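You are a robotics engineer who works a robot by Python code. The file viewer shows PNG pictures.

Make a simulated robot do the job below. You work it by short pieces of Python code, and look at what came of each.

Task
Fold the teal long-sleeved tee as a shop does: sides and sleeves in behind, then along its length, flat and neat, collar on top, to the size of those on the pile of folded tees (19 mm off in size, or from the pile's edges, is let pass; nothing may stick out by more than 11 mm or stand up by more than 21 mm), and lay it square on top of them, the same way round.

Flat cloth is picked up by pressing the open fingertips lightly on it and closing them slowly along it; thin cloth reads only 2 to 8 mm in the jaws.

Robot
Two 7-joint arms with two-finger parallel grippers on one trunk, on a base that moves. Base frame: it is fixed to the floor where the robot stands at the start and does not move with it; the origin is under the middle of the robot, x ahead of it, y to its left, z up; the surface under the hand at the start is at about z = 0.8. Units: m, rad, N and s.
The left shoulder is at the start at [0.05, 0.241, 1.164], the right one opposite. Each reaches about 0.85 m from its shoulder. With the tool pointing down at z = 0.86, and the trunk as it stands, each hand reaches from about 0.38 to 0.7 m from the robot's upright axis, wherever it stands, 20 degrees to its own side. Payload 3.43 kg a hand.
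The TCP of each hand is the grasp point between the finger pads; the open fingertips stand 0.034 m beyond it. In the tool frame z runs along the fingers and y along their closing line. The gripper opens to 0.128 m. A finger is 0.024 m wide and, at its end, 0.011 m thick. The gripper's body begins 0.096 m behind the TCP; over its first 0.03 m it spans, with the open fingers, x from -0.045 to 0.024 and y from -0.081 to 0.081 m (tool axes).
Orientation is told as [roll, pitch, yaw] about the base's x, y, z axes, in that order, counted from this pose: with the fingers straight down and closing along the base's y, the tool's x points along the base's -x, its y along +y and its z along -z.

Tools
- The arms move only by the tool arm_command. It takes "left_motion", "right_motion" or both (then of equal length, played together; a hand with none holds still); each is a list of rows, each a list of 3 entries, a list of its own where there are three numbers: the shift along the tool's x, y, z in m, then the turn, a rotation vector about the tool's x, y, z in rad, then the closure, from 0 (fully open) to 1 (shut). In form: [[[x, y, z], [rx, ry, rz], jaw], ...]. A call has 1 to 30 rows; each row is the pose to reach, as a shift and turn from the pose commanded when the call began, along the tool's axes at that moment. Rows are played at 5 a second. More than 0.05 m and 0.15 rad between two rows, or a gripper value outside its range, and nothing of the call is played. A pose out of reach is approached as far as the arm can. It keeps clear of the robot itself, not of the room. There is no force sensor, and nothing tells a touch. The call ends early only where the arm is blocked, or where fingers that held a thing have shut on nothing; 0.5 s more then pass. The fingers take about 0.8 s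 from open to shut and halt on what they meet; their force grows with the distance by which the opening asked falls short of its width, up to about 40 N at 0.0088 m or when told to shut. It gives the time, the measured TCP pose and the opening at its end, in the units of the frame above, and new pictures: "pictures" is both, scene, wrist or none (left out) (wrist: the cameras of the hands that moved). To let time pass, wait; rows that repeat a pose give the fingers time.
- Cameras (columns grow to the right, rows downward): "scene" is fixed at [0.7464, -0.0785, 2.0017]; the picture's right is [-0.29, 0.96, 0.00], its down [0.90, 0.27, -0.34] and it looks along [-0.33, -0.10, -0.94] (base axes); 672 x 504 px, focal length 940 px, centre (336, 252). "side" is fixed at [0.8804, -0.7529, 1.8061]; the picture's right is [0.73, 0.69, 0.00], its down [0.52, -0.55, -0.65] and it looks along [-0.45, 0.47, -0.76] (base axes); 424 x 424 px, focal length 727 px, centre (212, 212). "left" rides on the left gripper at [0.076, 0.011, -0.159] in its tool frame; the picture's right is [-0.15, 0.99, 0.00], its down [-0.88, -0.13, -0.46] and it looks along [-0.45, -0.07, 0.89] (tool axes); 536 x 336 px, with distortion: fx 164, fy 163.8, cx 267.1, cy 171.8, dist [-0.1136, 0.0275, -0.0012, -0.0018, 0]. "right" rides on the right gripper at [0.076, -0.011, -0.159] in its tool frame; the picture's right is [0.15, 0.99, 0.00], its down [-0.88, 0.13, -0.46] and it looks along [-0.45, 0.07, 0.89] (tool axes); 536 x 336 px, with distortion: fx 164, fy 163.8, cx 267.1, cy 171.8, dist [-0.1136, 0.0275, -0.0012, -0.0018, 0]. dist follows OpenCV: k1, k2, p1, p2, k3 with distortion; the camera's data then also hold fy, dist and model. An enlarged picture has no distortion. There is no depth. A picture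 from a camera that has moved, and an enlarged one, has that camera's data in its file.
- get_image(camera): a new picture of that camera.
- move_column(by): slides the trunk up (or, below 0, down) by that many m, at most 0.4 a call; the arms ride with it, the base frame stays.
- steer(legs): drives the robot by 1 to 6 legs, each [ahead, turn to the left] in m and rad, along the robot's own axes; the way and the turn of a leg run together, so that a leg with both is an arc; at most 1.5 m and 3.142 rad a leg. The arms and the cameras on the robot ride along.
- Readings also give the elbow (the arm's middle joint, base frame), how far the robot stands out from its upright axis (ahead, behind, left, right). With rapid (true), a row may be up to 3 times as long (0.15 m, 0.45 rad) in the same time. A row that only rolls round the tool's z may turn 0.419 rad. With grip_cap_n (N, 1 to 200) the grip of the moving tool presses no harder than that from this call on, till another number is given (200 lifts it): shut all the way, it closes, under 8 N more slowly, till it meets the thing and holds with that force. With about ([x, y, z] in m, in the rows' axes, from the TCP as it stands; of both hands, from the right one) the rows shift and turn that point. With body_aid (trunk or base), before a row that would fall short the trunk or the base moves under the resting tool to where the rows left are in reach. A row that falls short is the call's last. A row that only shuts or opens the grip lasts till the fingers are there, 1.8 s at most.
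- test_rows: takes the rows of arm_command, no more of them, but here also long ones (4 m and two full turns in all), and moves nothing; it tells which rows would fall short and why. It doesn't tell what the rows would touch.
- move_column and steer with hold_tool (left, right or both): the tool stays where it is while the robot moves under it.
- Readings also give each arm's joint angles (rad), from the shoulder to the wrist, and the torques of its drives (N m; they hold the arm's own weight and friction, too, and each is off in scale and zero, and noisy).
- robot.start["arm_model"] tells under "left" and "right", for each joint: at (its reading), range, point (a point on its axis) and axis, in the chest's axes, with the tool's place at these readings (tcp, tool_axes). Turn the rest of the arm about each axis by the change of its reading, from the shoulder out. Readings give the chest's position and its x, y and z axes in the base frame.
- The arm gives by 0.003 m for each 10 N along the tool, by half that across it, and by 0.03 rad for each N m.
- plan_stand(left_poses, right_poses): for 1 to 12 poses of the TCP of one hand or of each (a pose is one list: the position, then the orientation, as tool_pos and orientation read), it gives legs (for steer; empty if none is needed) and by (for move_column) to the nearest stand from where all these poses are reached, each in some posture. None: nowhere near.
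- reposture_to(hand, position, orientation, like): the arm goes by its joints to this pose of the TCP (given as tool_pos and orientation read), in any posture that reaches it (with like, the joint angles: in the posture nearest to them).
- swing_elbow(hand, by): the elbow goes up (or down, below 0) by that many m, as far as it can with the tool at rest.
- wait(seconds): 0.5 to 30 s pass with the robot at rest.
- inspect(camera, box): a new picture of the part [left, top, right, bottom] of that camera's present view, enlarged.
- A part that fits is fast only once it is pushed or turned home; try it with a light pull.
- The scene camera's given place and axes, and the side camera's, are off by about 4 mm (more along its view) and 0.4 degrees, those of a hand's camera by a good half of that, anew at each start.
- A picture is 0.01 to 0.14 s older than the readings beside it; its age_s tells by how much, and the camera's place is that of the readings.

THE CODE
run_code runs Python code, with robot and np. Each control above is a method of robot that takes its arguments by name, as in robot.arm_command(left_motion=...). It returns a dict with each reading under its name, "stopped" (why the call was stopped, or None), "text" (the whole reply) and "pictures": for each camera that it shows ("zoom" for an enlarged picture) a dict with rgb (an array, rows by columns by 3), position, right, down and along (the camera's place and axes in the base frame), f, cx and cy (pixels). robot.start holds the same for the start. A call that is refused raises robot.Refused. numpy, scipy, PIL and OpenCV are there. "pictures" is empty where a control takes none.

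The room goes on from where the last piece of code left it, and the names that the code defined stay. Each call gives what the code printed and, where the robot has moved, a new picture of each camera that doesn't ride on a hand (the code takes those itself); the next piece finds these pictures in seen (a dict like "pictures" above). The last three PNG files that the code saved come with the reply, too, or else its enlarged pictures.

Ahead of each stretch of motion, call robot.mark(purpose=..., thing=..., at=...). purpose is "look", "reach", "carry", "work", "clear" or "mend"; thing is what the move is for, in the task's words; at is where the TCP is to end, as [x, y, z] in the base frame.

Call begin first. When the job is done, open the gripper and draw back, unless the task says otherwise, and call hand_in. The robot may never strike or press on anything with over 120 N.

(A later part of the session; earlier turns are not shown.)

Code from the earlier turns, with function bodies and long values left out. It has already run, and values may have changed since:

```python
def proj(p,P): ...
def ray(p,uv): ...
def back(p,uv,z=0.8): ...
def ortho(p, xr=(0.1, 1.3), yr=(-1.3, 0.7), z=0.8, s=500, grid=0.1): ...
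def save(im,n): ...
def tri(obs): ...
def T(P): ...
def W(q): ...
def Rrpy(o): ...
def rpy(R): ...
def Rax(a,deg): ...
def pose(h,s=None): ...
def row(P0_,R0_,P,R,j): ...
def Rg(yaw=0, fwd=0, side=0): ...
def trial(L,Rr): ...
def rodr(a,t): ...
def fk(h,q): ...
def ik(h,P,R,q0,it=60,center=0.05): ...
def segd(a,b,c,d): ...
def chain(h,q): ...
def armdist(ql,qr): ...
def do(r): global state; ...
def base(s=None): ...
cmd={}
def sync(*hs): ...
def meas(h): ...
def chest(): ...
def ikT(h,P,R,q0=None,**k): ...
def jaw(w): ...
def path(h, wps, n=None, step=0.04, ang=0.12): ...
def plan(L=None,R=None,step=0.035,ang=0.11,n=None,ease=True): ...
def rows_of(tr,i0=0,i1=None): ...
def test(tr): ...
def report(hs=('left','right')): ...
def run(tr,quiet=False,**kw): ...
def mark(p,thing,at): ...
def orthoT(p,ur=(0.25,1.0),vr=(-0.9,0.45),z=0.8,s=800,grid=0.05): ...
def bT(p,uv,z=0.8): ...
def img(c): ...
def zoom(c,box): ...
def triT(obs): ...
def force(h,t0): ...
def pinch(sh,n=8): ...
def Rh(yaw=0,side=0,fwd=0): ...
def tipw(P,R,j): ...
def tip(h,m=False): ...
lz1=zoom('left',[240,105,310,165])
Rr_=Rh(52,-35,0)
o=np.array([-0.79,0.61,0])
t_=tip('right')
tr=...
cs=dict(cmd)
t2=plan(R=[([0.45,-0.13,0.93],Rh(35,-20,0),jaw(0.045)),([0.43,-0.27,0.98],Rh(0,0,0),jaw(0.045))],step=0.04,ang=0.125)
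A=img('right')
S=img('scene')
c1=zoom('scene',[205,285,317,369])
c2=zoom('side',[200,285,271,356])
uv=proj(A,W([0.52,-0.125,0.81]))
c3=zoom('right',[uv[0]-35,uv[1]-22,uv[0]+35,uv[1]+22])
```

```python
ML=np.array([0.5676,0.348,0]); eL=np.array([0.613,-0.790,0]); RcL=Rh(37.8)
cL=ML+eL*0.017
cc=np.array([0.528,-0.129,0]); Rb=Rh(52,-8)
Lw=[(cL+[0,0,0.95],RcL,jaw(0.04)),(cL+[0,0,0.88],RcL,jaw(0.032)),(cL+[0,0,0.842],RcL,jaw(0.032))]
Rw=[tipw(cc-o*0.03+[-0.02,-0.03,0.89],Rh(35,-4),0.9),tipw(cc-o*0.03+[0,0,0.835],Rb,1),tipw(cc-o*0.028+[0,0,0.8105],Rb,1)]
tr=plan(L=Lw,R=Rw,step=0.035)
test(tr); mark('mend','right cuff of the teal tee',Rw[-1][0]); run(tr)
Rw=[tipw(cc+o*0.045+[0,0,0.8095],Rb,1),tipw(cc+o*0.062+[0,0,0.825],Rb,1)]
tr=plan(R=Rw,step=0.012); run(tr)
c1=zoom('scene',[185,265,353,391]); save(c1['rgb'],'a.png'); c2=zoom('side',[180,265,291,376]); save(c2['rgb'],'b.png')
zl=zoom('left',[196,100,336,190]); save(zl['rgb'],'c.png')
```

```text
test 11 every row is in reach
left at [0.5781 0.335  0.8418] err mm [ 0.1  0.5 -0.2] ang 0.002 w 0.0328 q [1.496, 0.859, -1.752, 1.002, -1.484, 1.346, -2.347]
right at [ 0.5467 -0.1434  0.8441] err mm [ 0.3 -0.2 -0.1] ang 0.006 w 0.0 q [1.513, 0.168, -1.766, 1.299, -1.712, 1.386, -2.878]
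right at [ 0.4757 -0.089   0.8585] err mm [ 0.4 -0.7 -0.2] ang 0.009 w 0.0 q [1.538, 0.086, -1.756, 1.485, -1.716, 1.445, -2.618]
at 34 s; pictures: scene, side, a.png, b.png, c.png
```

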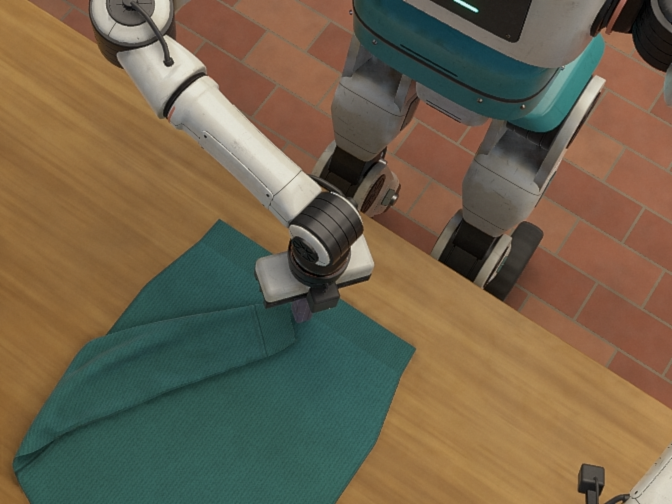

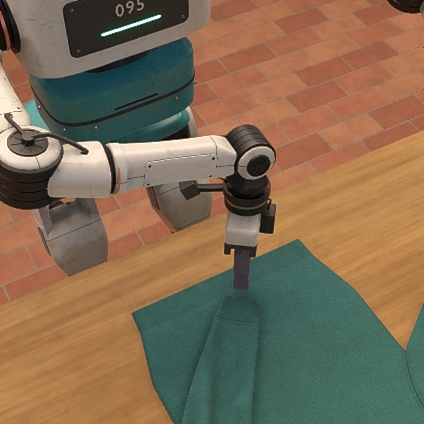

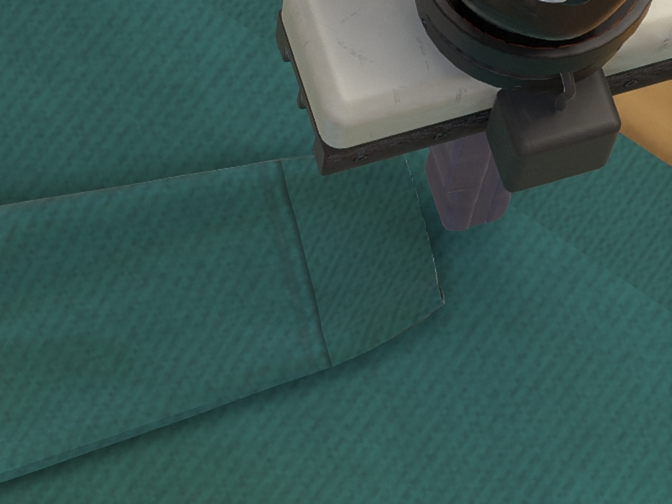

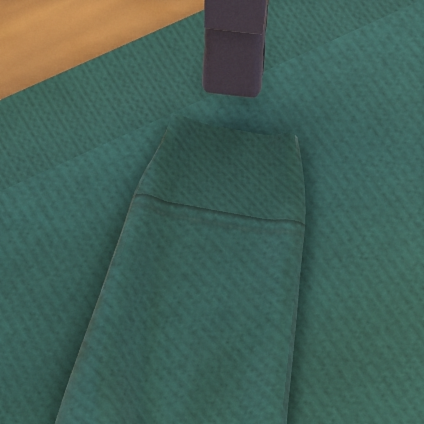

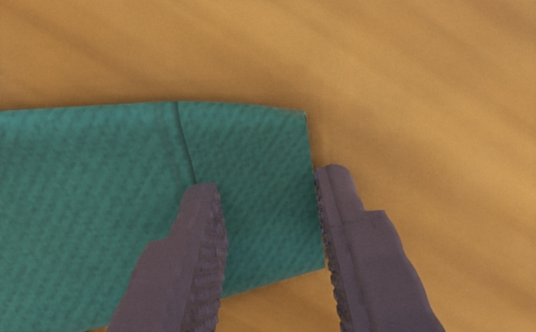

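```python
cL=ML+eL*0.0175
mark('work','left sleeve cuff of the teal tee',cL+eL*0.015+[0,0,0.834])
run({'left':[(cL+[0,0,0.836],RcL,jaw(0.032)),(cL+[0,0,0.8335],RcL,jaw(0.032))]})
pinch({'left':eL*0.015},n=6)
zl=zoom('left',[196,100,336,190]); save(zl['rgb'],'c.png')
```

```text
left at [0.5784 0.3348 0.8368] err mm [0.1 0.6 3.3] ang 0.003 w 0.0328 q [1.485, 0.853, -1.751, 0.991, -1.485, 1.335, -2.351]
left at [0.5883 0.3231 0.8365] err mm [0.8 0.8 3. ] ang 0.005 w 0.007 q [1.482, 0.805, -1.747, 0.946, -1.482, 1.342, -2.344]
at 36 s; pictures: scene, side, c.png
```

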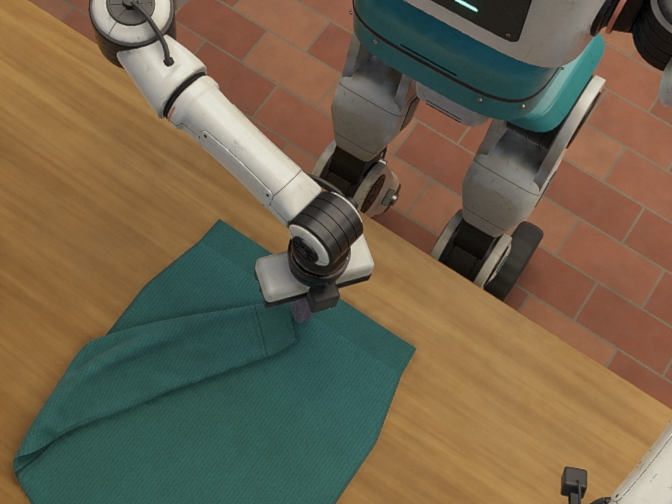

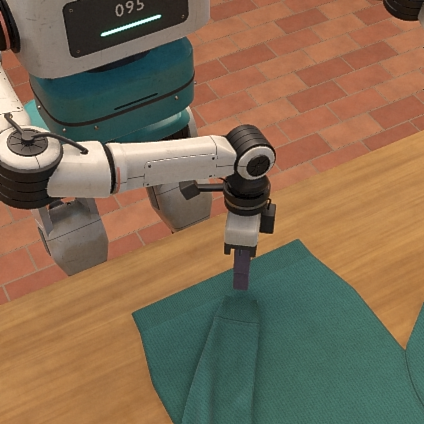

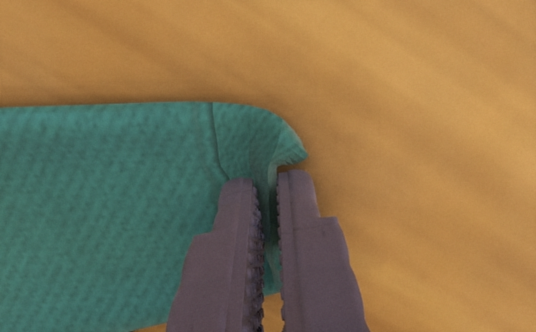

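```python
Lw=[tipw([0.586,0.303,0.85],Rh(34,-5,3),1),tipw([0.574,0.225,0.935],Rh(19,-10,12),1),tipw([0.553,0.095,0.975],Rh(-6,0,22),1),
    tipw([0.535,-0.02,0.935],Rh(-28,12,12),1),tipw([0.525,-0.098,0.862],Rh(-46,18,3),1),tipw([0.522,-0.122,0.8165],Rh(-50,15,0),1)]
Rw=[([0.47,-0.11,0.90],Rh(45,-6),1),([0.465,-0.22,0.94],Rh(25,-3),1),([0.46,-0.33,0.95],Rh(8),1),([0.46,-0.39,0.95],Rh(0),1),([0.46,-0.40,0.95],Rh(0),1),([0.46,-0.40,0.95],Rh(0),1)]
tr=plan(L=Lw,R=Rw,step=0.034)
test(tr); mark('work','left sleeve of the teal tee',Lw[-1][0]); run(tr)
A=img('right'); B=img('left'); S=img('scene')
save(np.vstack([A['rgb'],B['rgb']]),'a.png'); save(orthoT(S,ur=(0.25,0.92),vr=(-0.45,0.2),s=1400),'b.png');save(orthoT(A,ur=(0.25,0.92),vr=(-0.45,0.2),s=1400),'c.png')
```

```text
test 21 every row is in reach
left at [ 0.5158 -0.1268  0.8493] err mm [ 0.6  0.8 -0. ] ang 0.006 w 0.0043 q [1.557, -0.009, -1.84, 1.33, -1.761, 1.426, -2.63]
right at [ 0.46   -0.4002  0.9495] err mm [-0.  -0.2 -0.5] ang 0.007 w 0.0 q [1.67, 1.047, -1.627, 1.881, -1.52, 1.585, -2.304]
at 41 s; pictures: scene, side, a.png, b.png, c.png
```

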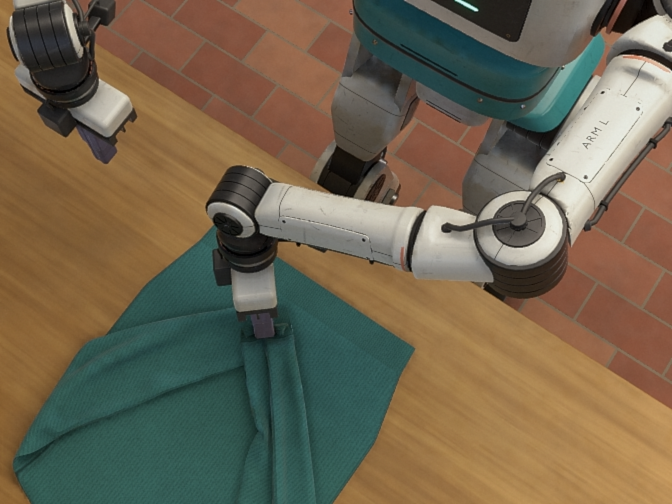

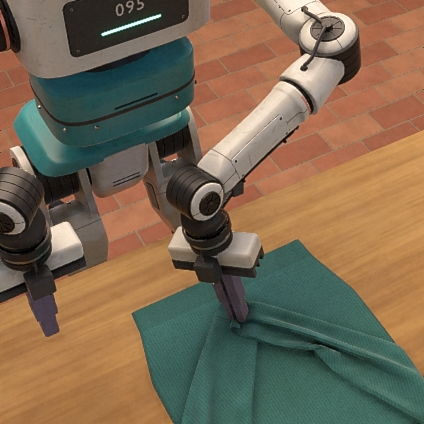

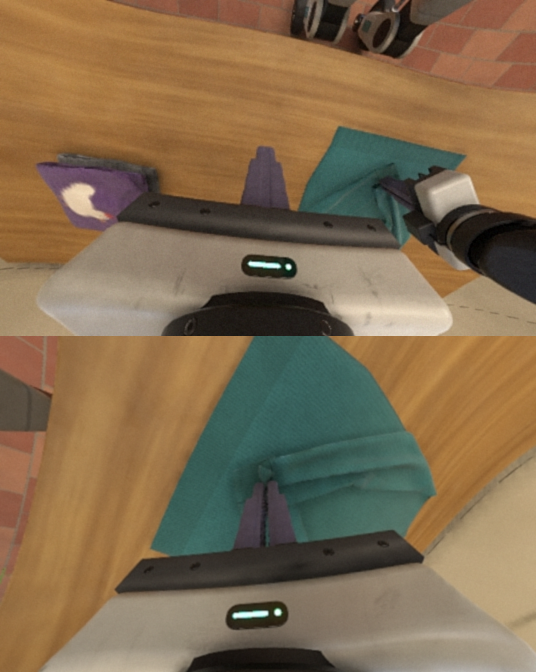

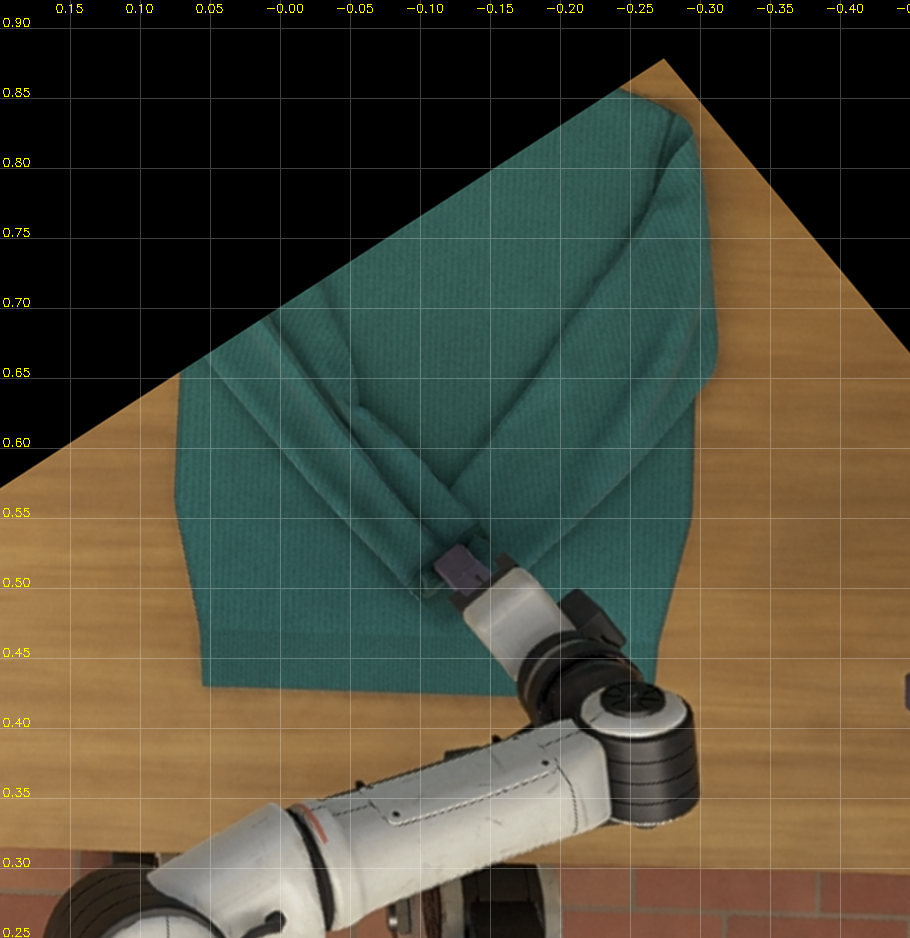

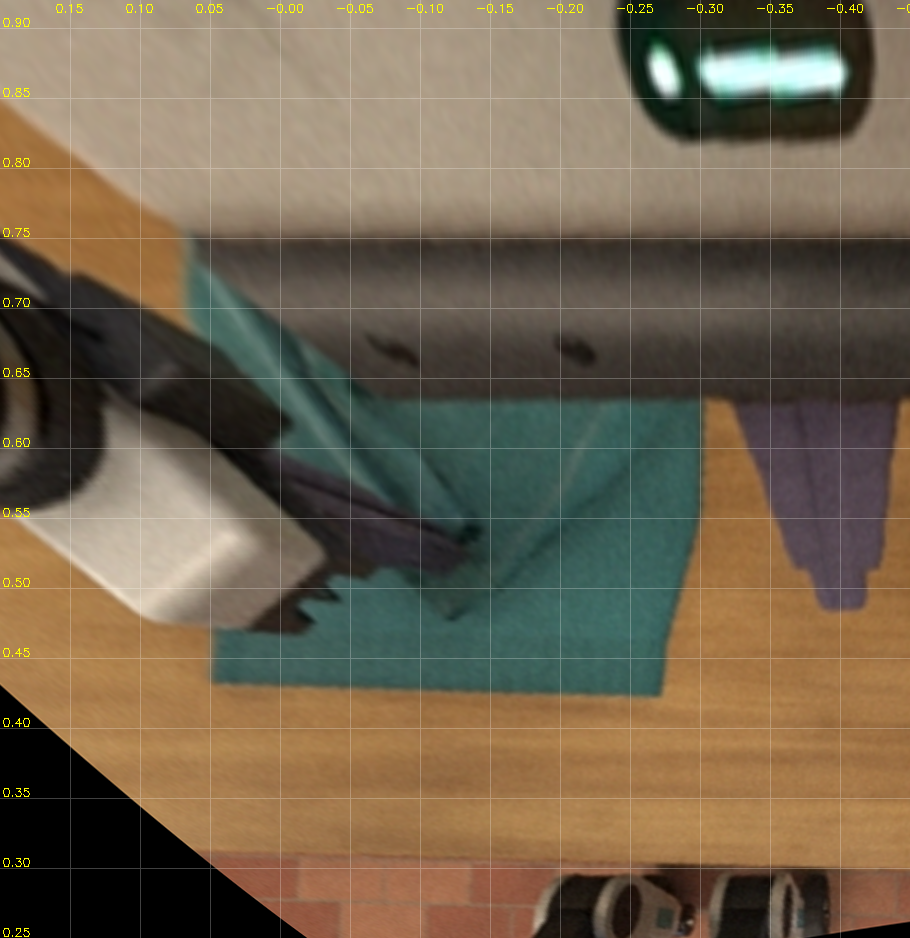

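```python
d1=zoom('left',[260,70,450,220]); d2=zoom('side',[220,230,424,424]); d3=zoom('scene',[190,310,450,504])
save(d1['rgb'],'a.png'); save(d2['rgb'],'b.png'); save(orthoT(d1,ur=(0.45,0.95),vr=(-0.3,0.15),s=1600,z=0.805),'c.png')
```

```text
at 41 s; pictures: a.png, b.png, c.png
```

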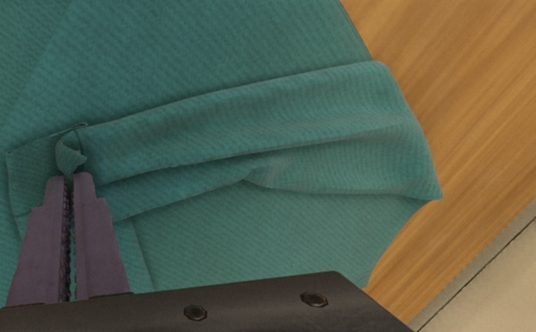

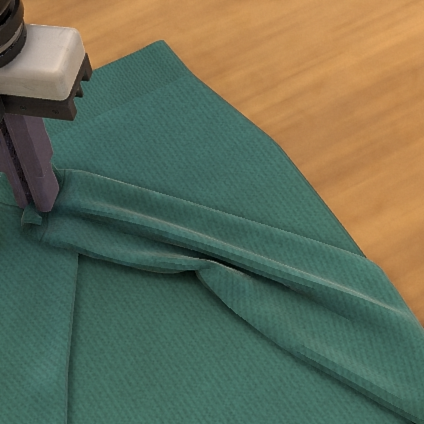

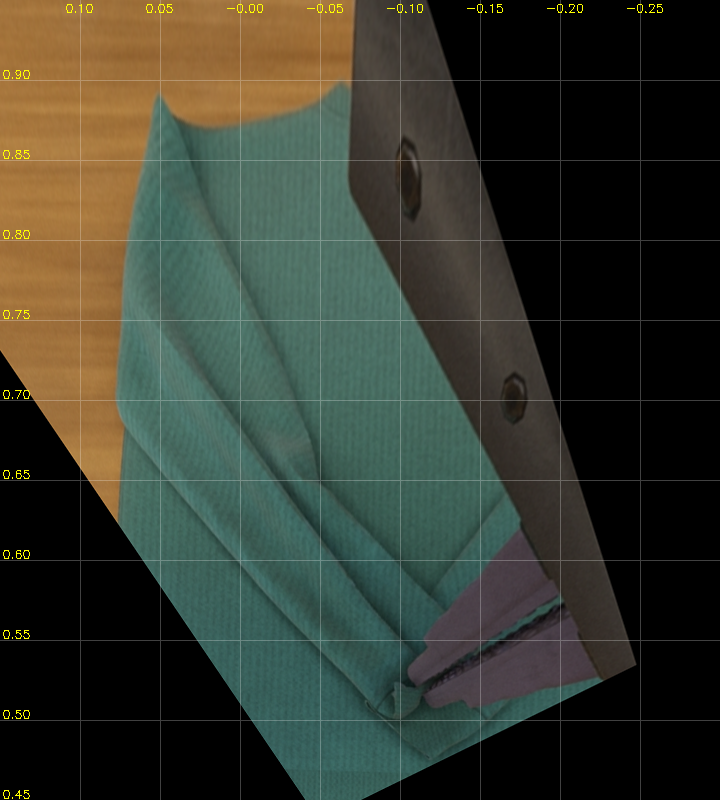

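```python
oL=np.array([-0.83,-0.55,0]); p1=np.array([0.509,-0.119,0.816])
Ra=Rh(-56,12); Rb=Rh(-56,6)
tr={'left':[tipw([0.518,-0.121,0.818],Rh(-52,14),1),tipw([0.513,-0.120,0.818],Rh(-54,13),1),tipw(p1,Ra,1)]}
mark('work','left sleeve of the teal tee',tr['left'][-1][0]); run(tr)
d2=zoom('side',[200,230,424,424]); save(d2['rgb'],'a.png')
tr={'left':[tipw(p1+[0,0,-0.001],Rh(-56,9),jaw(0.014)),tipw(p1+oL*0.004+[0,0,-0.002],Rb,jaw(0.022)),tipw(p1+oL*0.012+[0,0,-0.003],Rb,jaw(0.028))]+
   [tipw(p1+oL*d+[0,0,-0.004],Rb,jaw(0.028)) for d in (0.022,0.033,0.044,0.055)]+[tipw(p1+oL*0.066+[0,0,0.006],Rb,jaw(0.028)),tipw(p1+oL*0.07+[0,0.01,0.035],Rh(-50,4),jaw(0.024))]}
cs=dict(cmd); cmd['left']=list(tr['left'][-1])
t2=plan(L=[([0.46,-0.07,0.915],Rh(-28),0.9),([0.475,0.03,0.90],Rh(0),1)],step=0.04,ang=0.13,ease=False); cmd.update(cs)
tr['left']+=t2['left']
test(tr); mark('clear','left sleeve of the teal tee',tr['left'][-1][0]); run(tr)
d2=zoom('side',[150,230,424,424]); save(d2['rgb'],'b.png'); S=img('scene'); save(orthoT(S,ur=(0.25,0.92),vr=(-0.45,0.2),s=1400),'c.png')
```

```text
left at [ 0.5029 -0.123   0.8493] err mm [-0.2 -0.   0. ] ang 0.006 w 0.0043 q [1.559, 0.049, -1.826, 1.407, -1.74, 1.401, -2.719]
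test 16 every row is in reach
left at [0.4753 0.0305 0.8999] err mm [ 0.3  0.5 -0.1] ang 0.005 w 0.0 q [1.614, 0.614, -1.714, 1.765, -1.557, 1.443, -1.995]
at 46 s; pictures: scene, side, a.png, b.png, c.png
```

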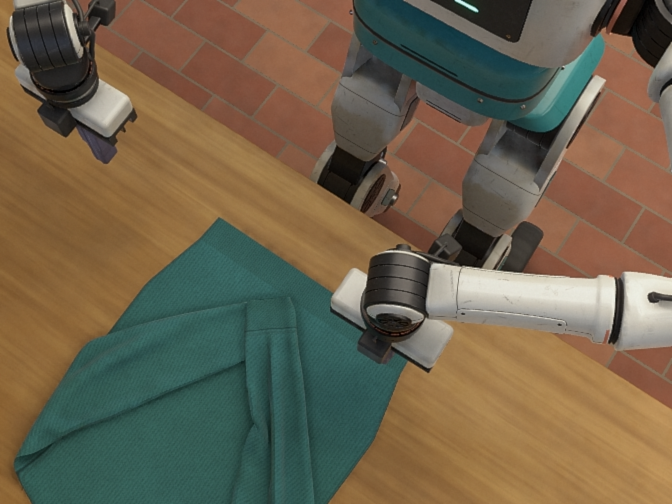

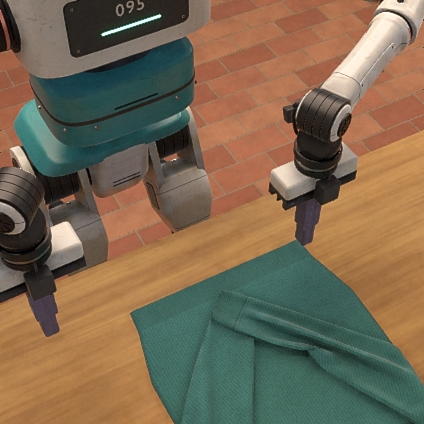

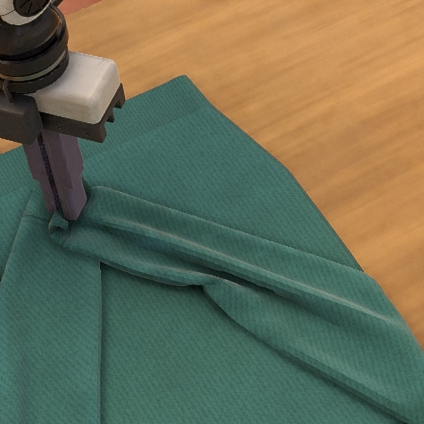

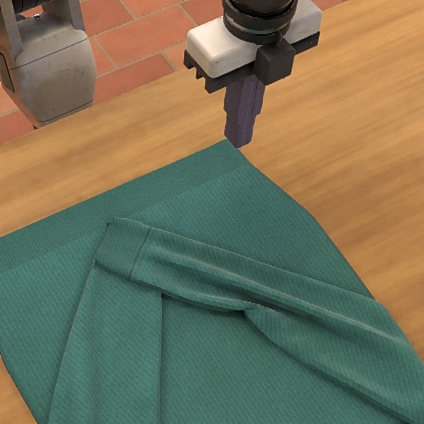

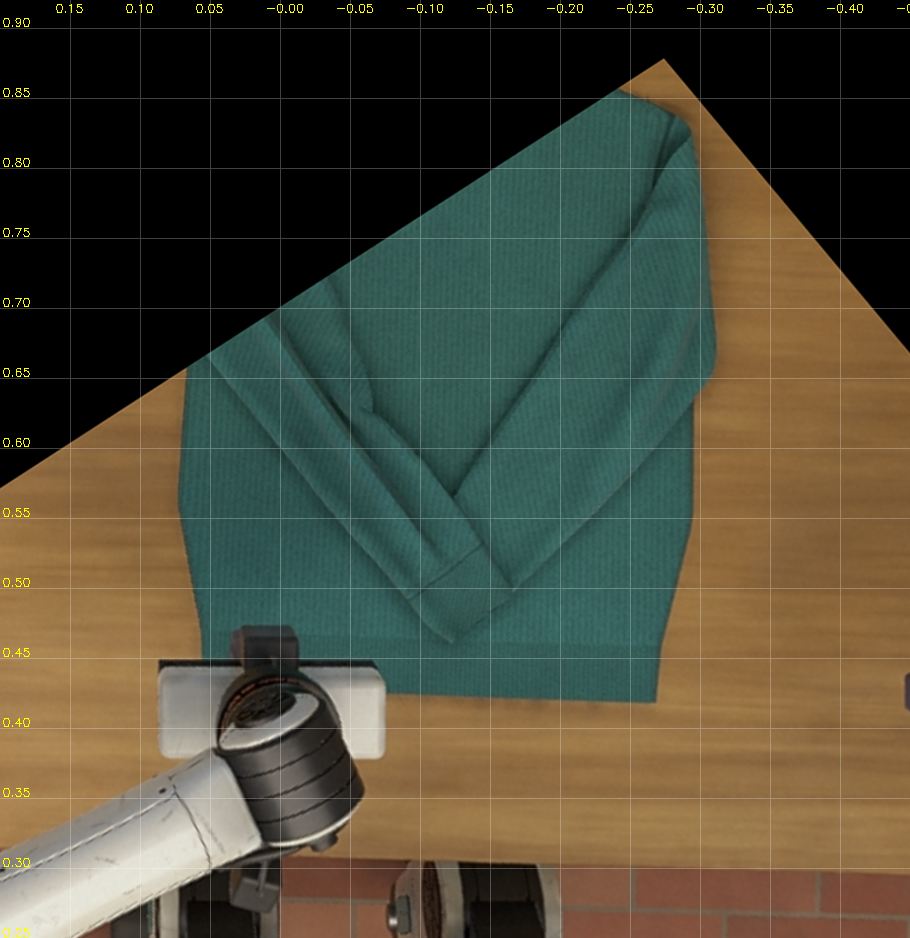

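```python
ax=np.array([np.cos(np.radians(-1.6)),np.sin(np.radians(-1.6)),0]); lat=np.array([-ax[1],ax[0],0])
Rv=Rh(-1.6)
pl=np.array([0.476,0.030,0]); pr=np.array([0.467,-0.248,0])
tr=plan(L=[(pl+[0,0,0.885],Rv,1),(pl+[0,0,0.86],Rv,1),(pl+[0,0,0.840],Rv,1)],R=[([0.464,-0.30,0.92],Rv,1),(pr+[0,0,0.87],Rv,1),(pr+[0,0,0.840],Rv,1)],step=0.035)
tr['left'].append((pl+[0,0,0.8345],Rv,1)); tr['right'].append((pr+[0,0,0.8345],Rv,1))
test(tr); mark('reach','hem of the teal tee',pr+[0,0,0.8345]); run(tr)
ds=[0.004,0.012,0.024,0.038,0.05]
tr={'left':[(pl-ax*d+[0,0,0.8345],Rv,1) for d in ds],'right':[(pr-ax*d+[0,0,0.8345],Rv,1) for d in ds]}
mark('work','teal tee, drawn toward the table edge',pr-ax*0.14+[0,0,0.8345]); run(tr)
S=img('scene'); save(orthoT(S,ur=(0.25,0.92),vr=(-0.45,0.2),s=1400),'c.png')
save(np.vstack([img('right')['rgb'],img('left')['rgb']]),'a.png')
```

```text
test 8 every row is in reach
left at [0.4761 0.0304 0.8365] err mm [0.1 0.4 2. ] ang 0.005 w 0.0 q [1.525, 0.585, -1.801, 1.717, -1.649, 1.321, -2.025]
right at [ 0.4675 -0.248   0.8361] err mm [ 0.5 -0.   1.6] ang 0.008 w 0.0 q [1.485, 0.607, -1.752, 1.761, -1.691, 1.356, -1.939]
left at [0.4277 0.0309 0.8365] err mm [ 1.7 -0.5  2. ] ang 0.01 w 0.0 q [1.525, 0.654, -1.817, 1.927, -1.709, 1.323, -1.876]
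right at [ 0.4193 -0.2463  0.836 ] err mm [2.2 0.3 1.5] ang 0.012 w 0.0 q [1.48, 0.665, -1.766, 1.962, -1.745, 1.361, -1.792]
at 50 s; pictures: scene, side, c.png, a.png
```

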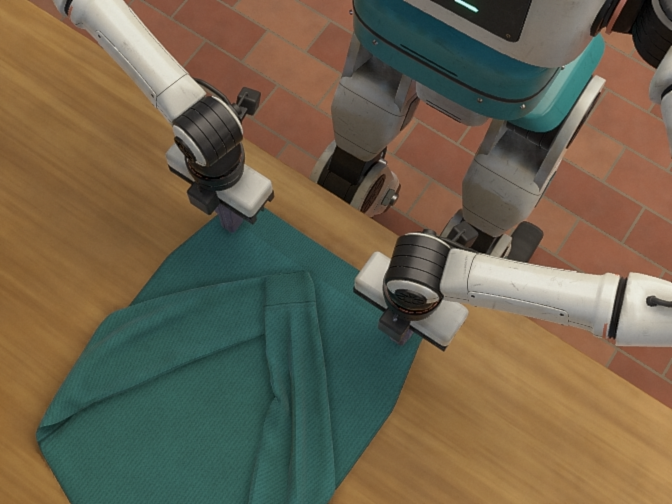

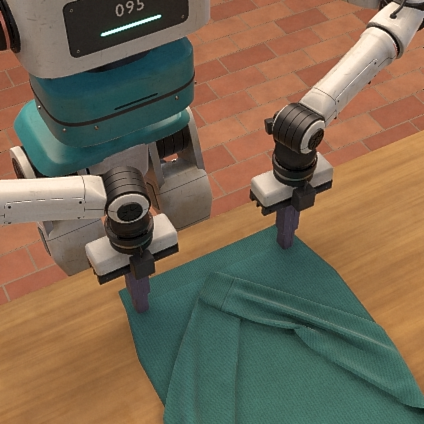

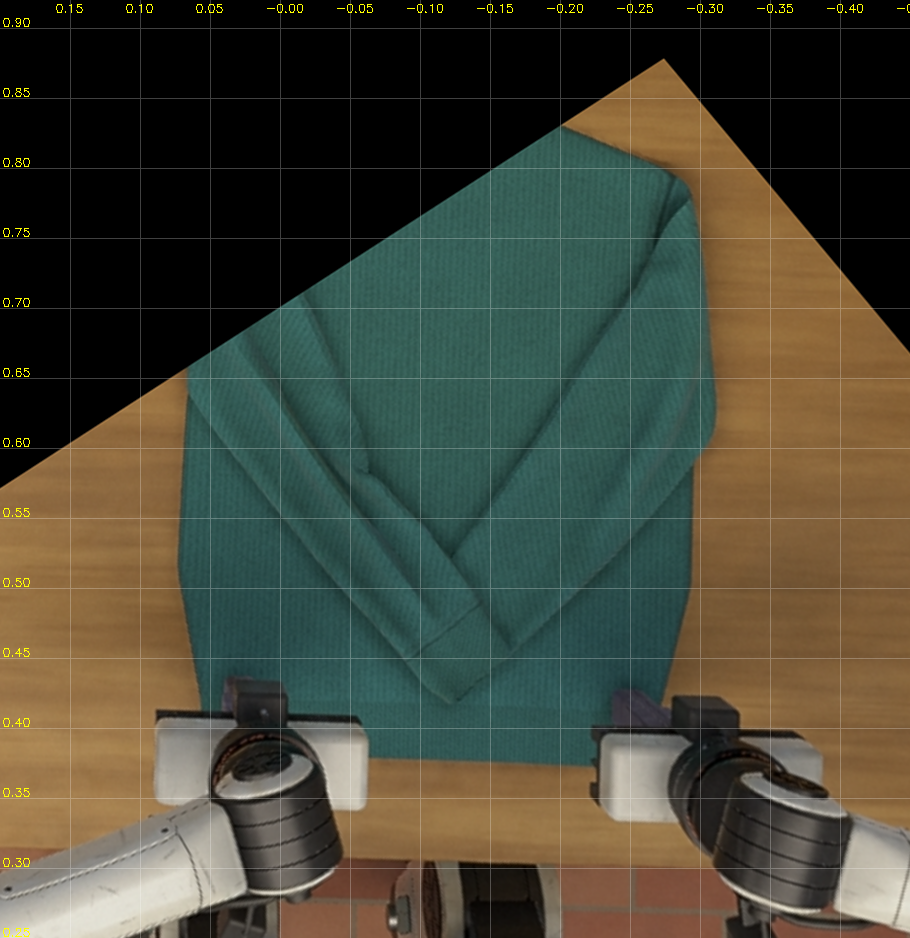

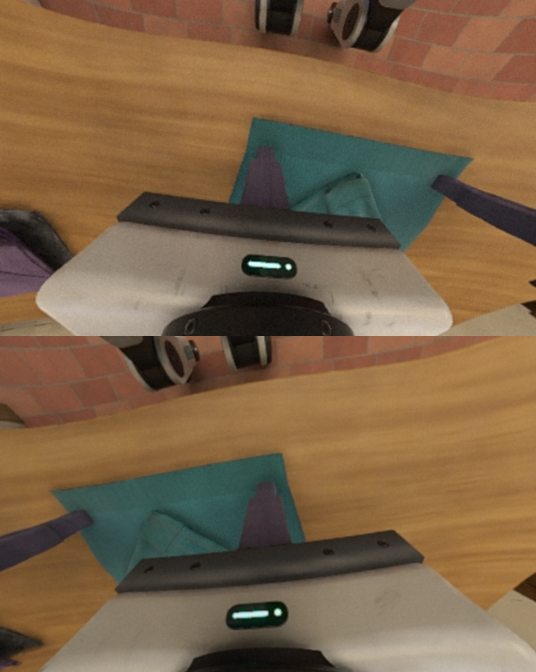

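```python
ds=[0.056,0.068,0.083,0.098,0.113,0.127,0.138,0.145]
tr={'left':[(pl-ax*d+[0,0,0.8345],Rv,1) for d in ds],'right':[(pr-ax*d+[0,0,0.8345],Rv,1) for d in ds]}
run(tr)
S=img('scene'); SD=img('side'); save(orthoT(S,ur=(0.25,0.82),vr=(-0.45,0.2),s=1600),'b.png'); save(orthoT(SD,ur=(0.25,0.82),vr=(-0.45,0.2),s=1600),'c.png')
A=img('right');B=img('left')
save(np.vstack([A['rgb'],B['rgb']]),'a.png')
```

```text
left at [0.333  0.0337 0.8364] err mm [ 1.9 -0.3  1.9] ang 0.009 w 0.0 q [1.501, 0.74, -1.85, 2.271, -1.833, 1.353, -1.604]
right at [ 0.3247 -0.2436  0.8359] err mm [2.6 0.3 1.4] ang 0.012 w 0.0 q [1.443, 0.719, -1.799, 2.292, -1.864, 1.401, -1.503]
at 52 s; pictures: scene, side, b.png, c.png, a.png
```

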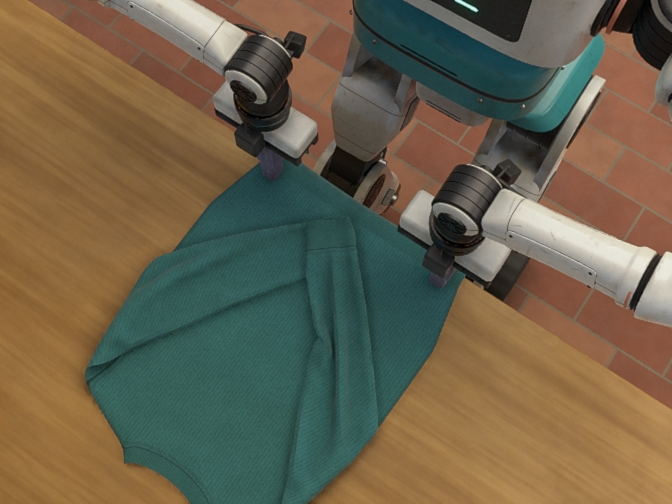

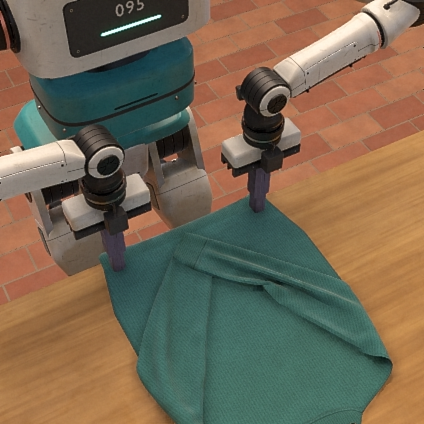

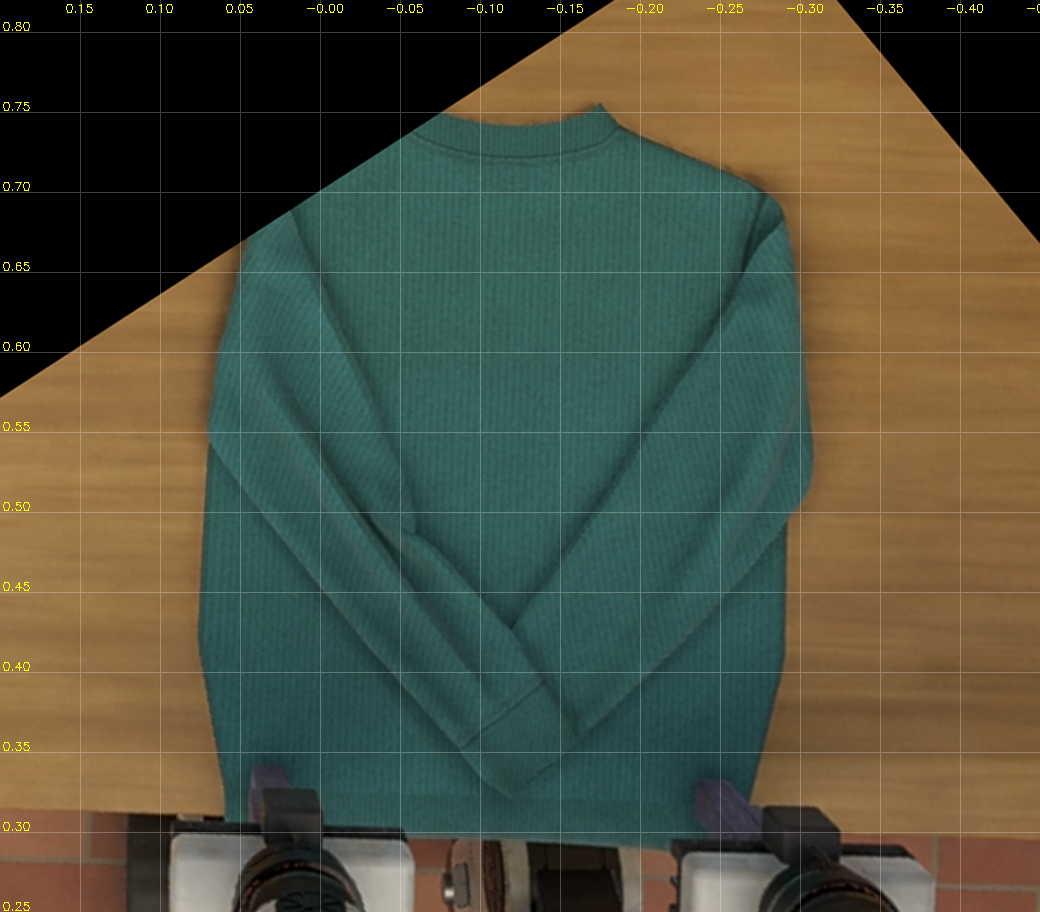

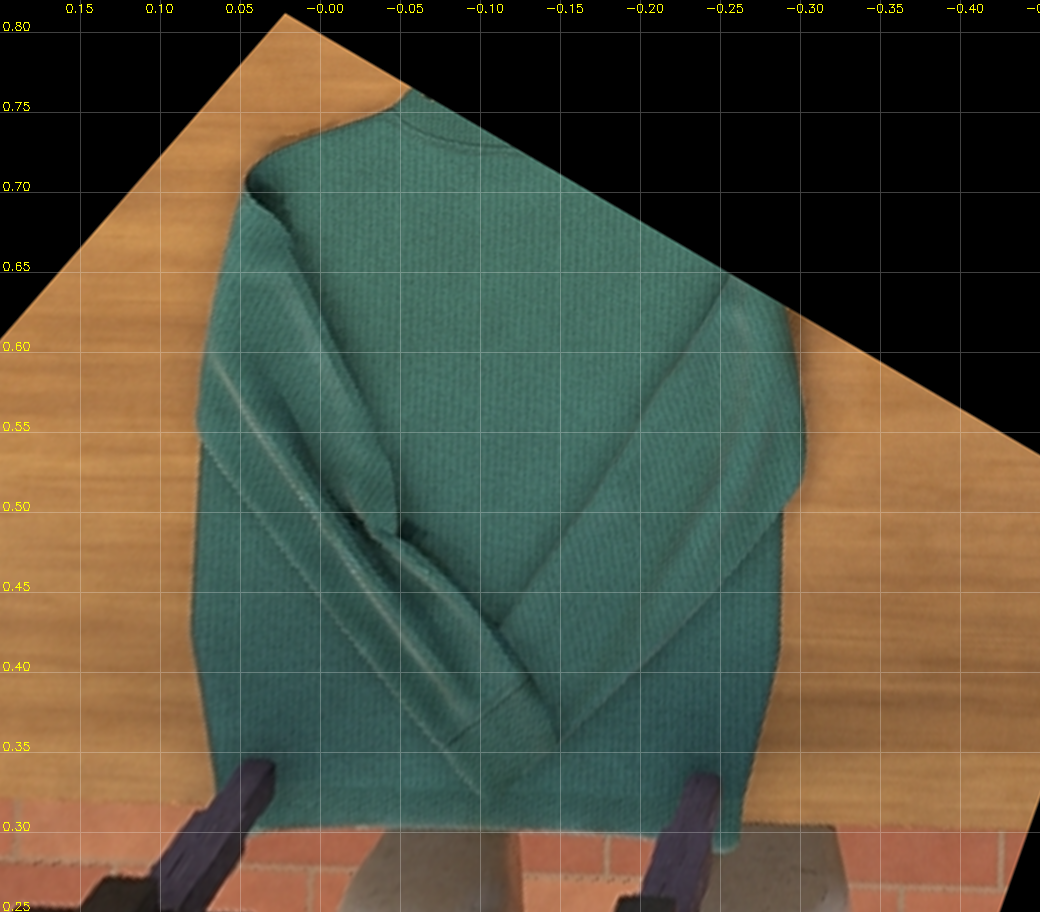

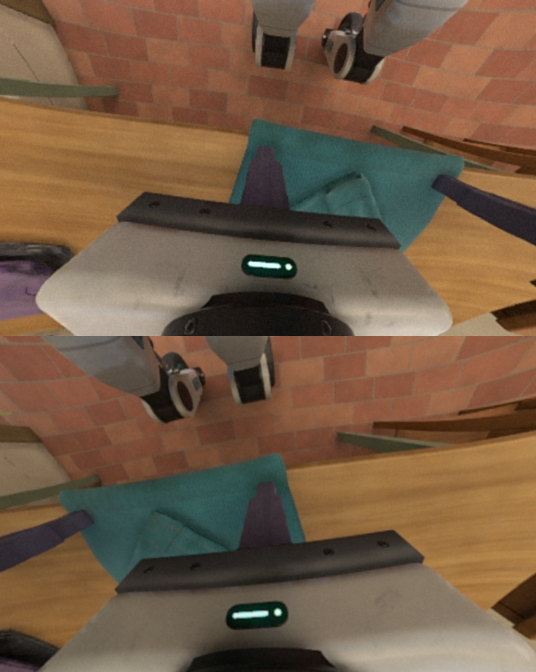

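```python
h1=zoom('right',[225,100,480,215]); h2=zoom('left',[40,100,310,215]); h3=zoom('right',[225,105,300,152]); h4=zoom('right',[400,135,475,182])
save(np.vstack([np.hstack([h1['rgb'],h2['rgb']]),np.hstack([h3['rgb'],h4['rgb']])]),'a.png')
s1=zoom('scene',[60,290,228,416]); s2=zoom('side',[320,290,424,394]); save(s1['rgb'],'b.png'); save(s2['rgb'],'c.png')
```

```text
at 52 s; pictures: a.png, b.png, c.png
```

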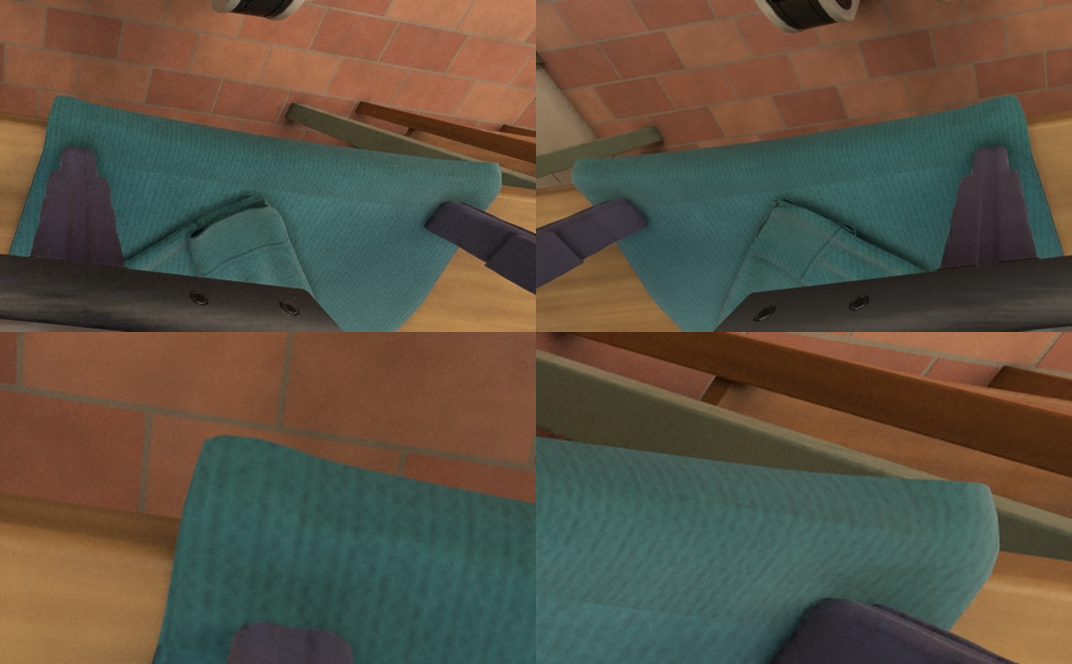

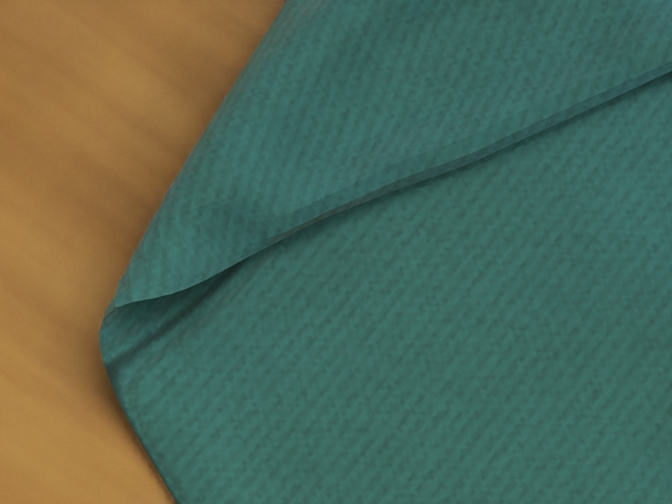

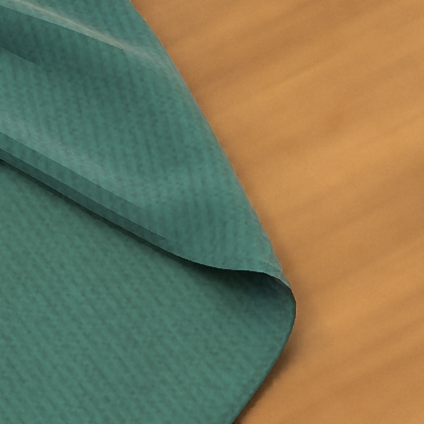

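```python
def ctr(u): return -0.104-0.031*(u-0.31)
Rn=Rh(-1.6,4,0); Rf=Rh(-1.6,8,20)
wn,wf=0.030,0.036
pn=np.array([0.338,-0.272+0.013,0]); pf=np.array([0.676,-0.294+0.014,0])
Lw=[([0.331,0.034,0.865],Rv,1),([0.335,0.0,0.89],Rv,0.92),([0.338,-0.10,0.895],Rn,jaw(wn)),tipw(pn+[0,0.03,0.85],Rn,jaw(wn)),tipw(pn+[0,0,0.812],Rn,jaw(wn))]
Rw=[([0.325,-0.245,0.868],Rv,1),([0.44,-0.275,0.905],Rh(-1.6,2,6),0.9),([0.58,-0.29,0.915],Rh(-1.6,6,16),jaw(wf)),tipw(pf+[0,0,0.865],Rf,jaw(wf)),tipw(pf+[0,0,0.83],Rf,jaw(wf))]
tr=plan(L=Lw,R=Rw,step=0.04)
print(min(armdist(ikT('left',a[0],a[1])[0],ikT('right',b[0],b[1])[0]) for a,b in zip(tr['left'],tr['right'])))
if test(tr) or True:
    mark('reach','right side of the teal tee',Rw[-1][0])
```

```text
0.1775857457220408
test 14 every row is in reach
at 52 s; pictures: scene, side
```

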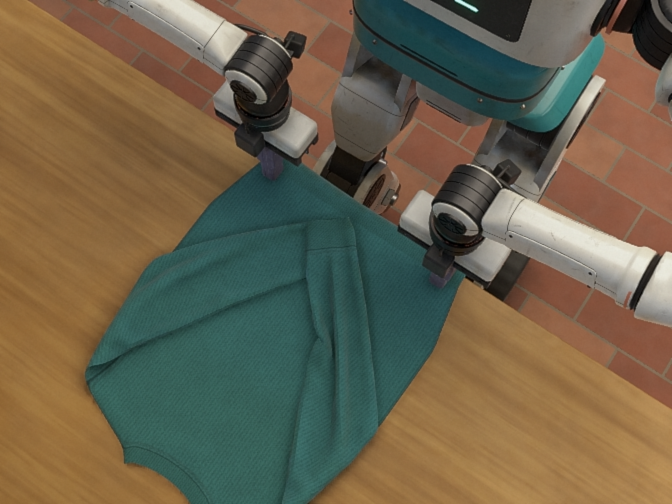

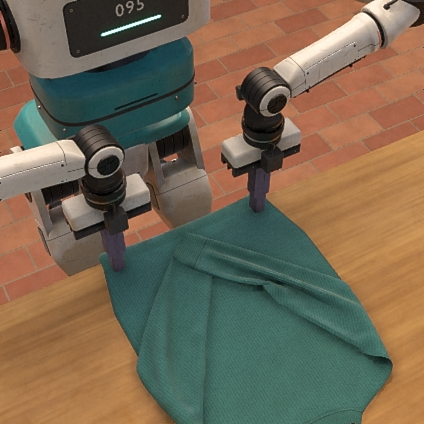

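```python
run(tr)
zr=zoom('right',[196,100,336,190]); zl=zoom('left',[196,100,336,190]); save(np.vstack([zr['rgb'],zl['rgb']]),'a.png')
S=img('scene'); save(orthoT(S,ur=(0.25,0.82),vr=(-0.45,0.2),s=1600),'b.png')
```

```text
left at [ 0.3375 -0.2607  0.8459] err mm [-0.4  0.7 -0. ] ang 0.005 w 0.0304 q [1.461, -0.309, -1.744, 1.382, -1.641, 1.484, -1.463]
right at [ 0.6648 -0.2843  0.8621] err mm [ 0.6 -0.2  0.5] ang 0.004 w 0.0363 q [1.457, 0.538, -1.653, 1.237, -1.772, 1.054, -2.327]
at 56 s; pictures: scene, side, a.png, b.png
```

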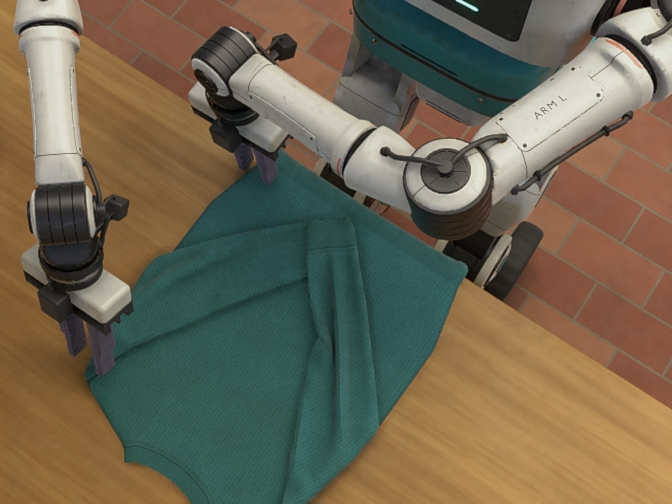

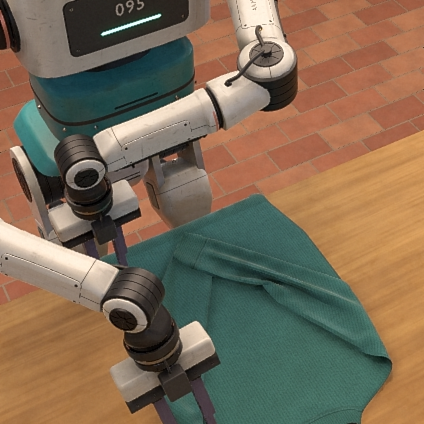

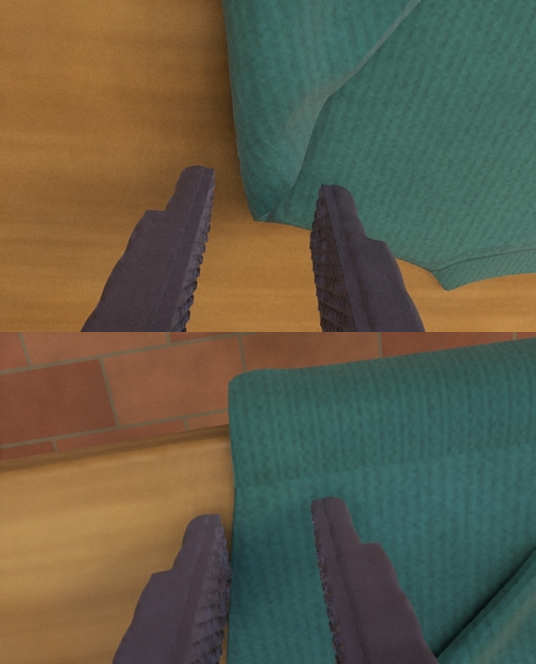

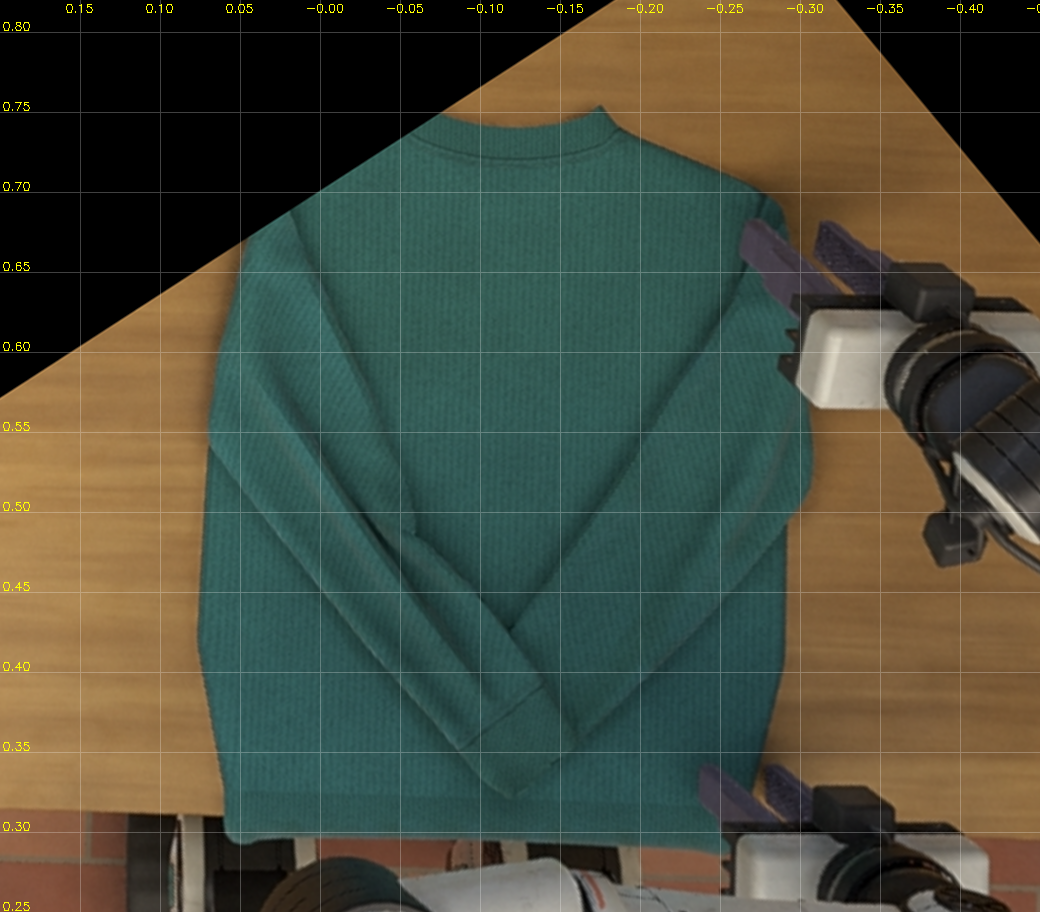

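```python
Rf=Rh(-1.6,4,20); pn=np.array([0.338,-0.2565,0]); pf=np.array([0.676,-0.279,0])
tr={'left':[tipw(pn+[0,0,z],Rn,jaw(wn)) for z in (0.809,0.804,0.7985)],'right':[tipw(pf+[0,0,z],Rf,jaw(wf)) for z in (0.818,0.808,0.802)]}
mark('work','right side of the teal tee',tr['right'][-1][0]); run(tr)
zr=zoom('right',[196,100,336,190]); zl=zoom('left',[196,100,336,190]); save(np.vstack([zr['rgb'],zl['rgb']]),'a.png')
```

```text
left at [ 0.3382 -0.2585  0.8363] err mm [0.2 0.3 3.9] ang 0.008 w 0.03 q [1.445, -0.304, -1.763, 1.384, -1.658, 1.464, -1.463]
right at [ 0.6648 -0.2814  0.8372] err mm [ 0.5 -0.5  3.3] ang 0.008 w 0.0363 q [1.433, 0.482, -1.696, 1.197, -1.84, 1.052, -2.288]
at 56 s; pictures: scene, side, a.png
```

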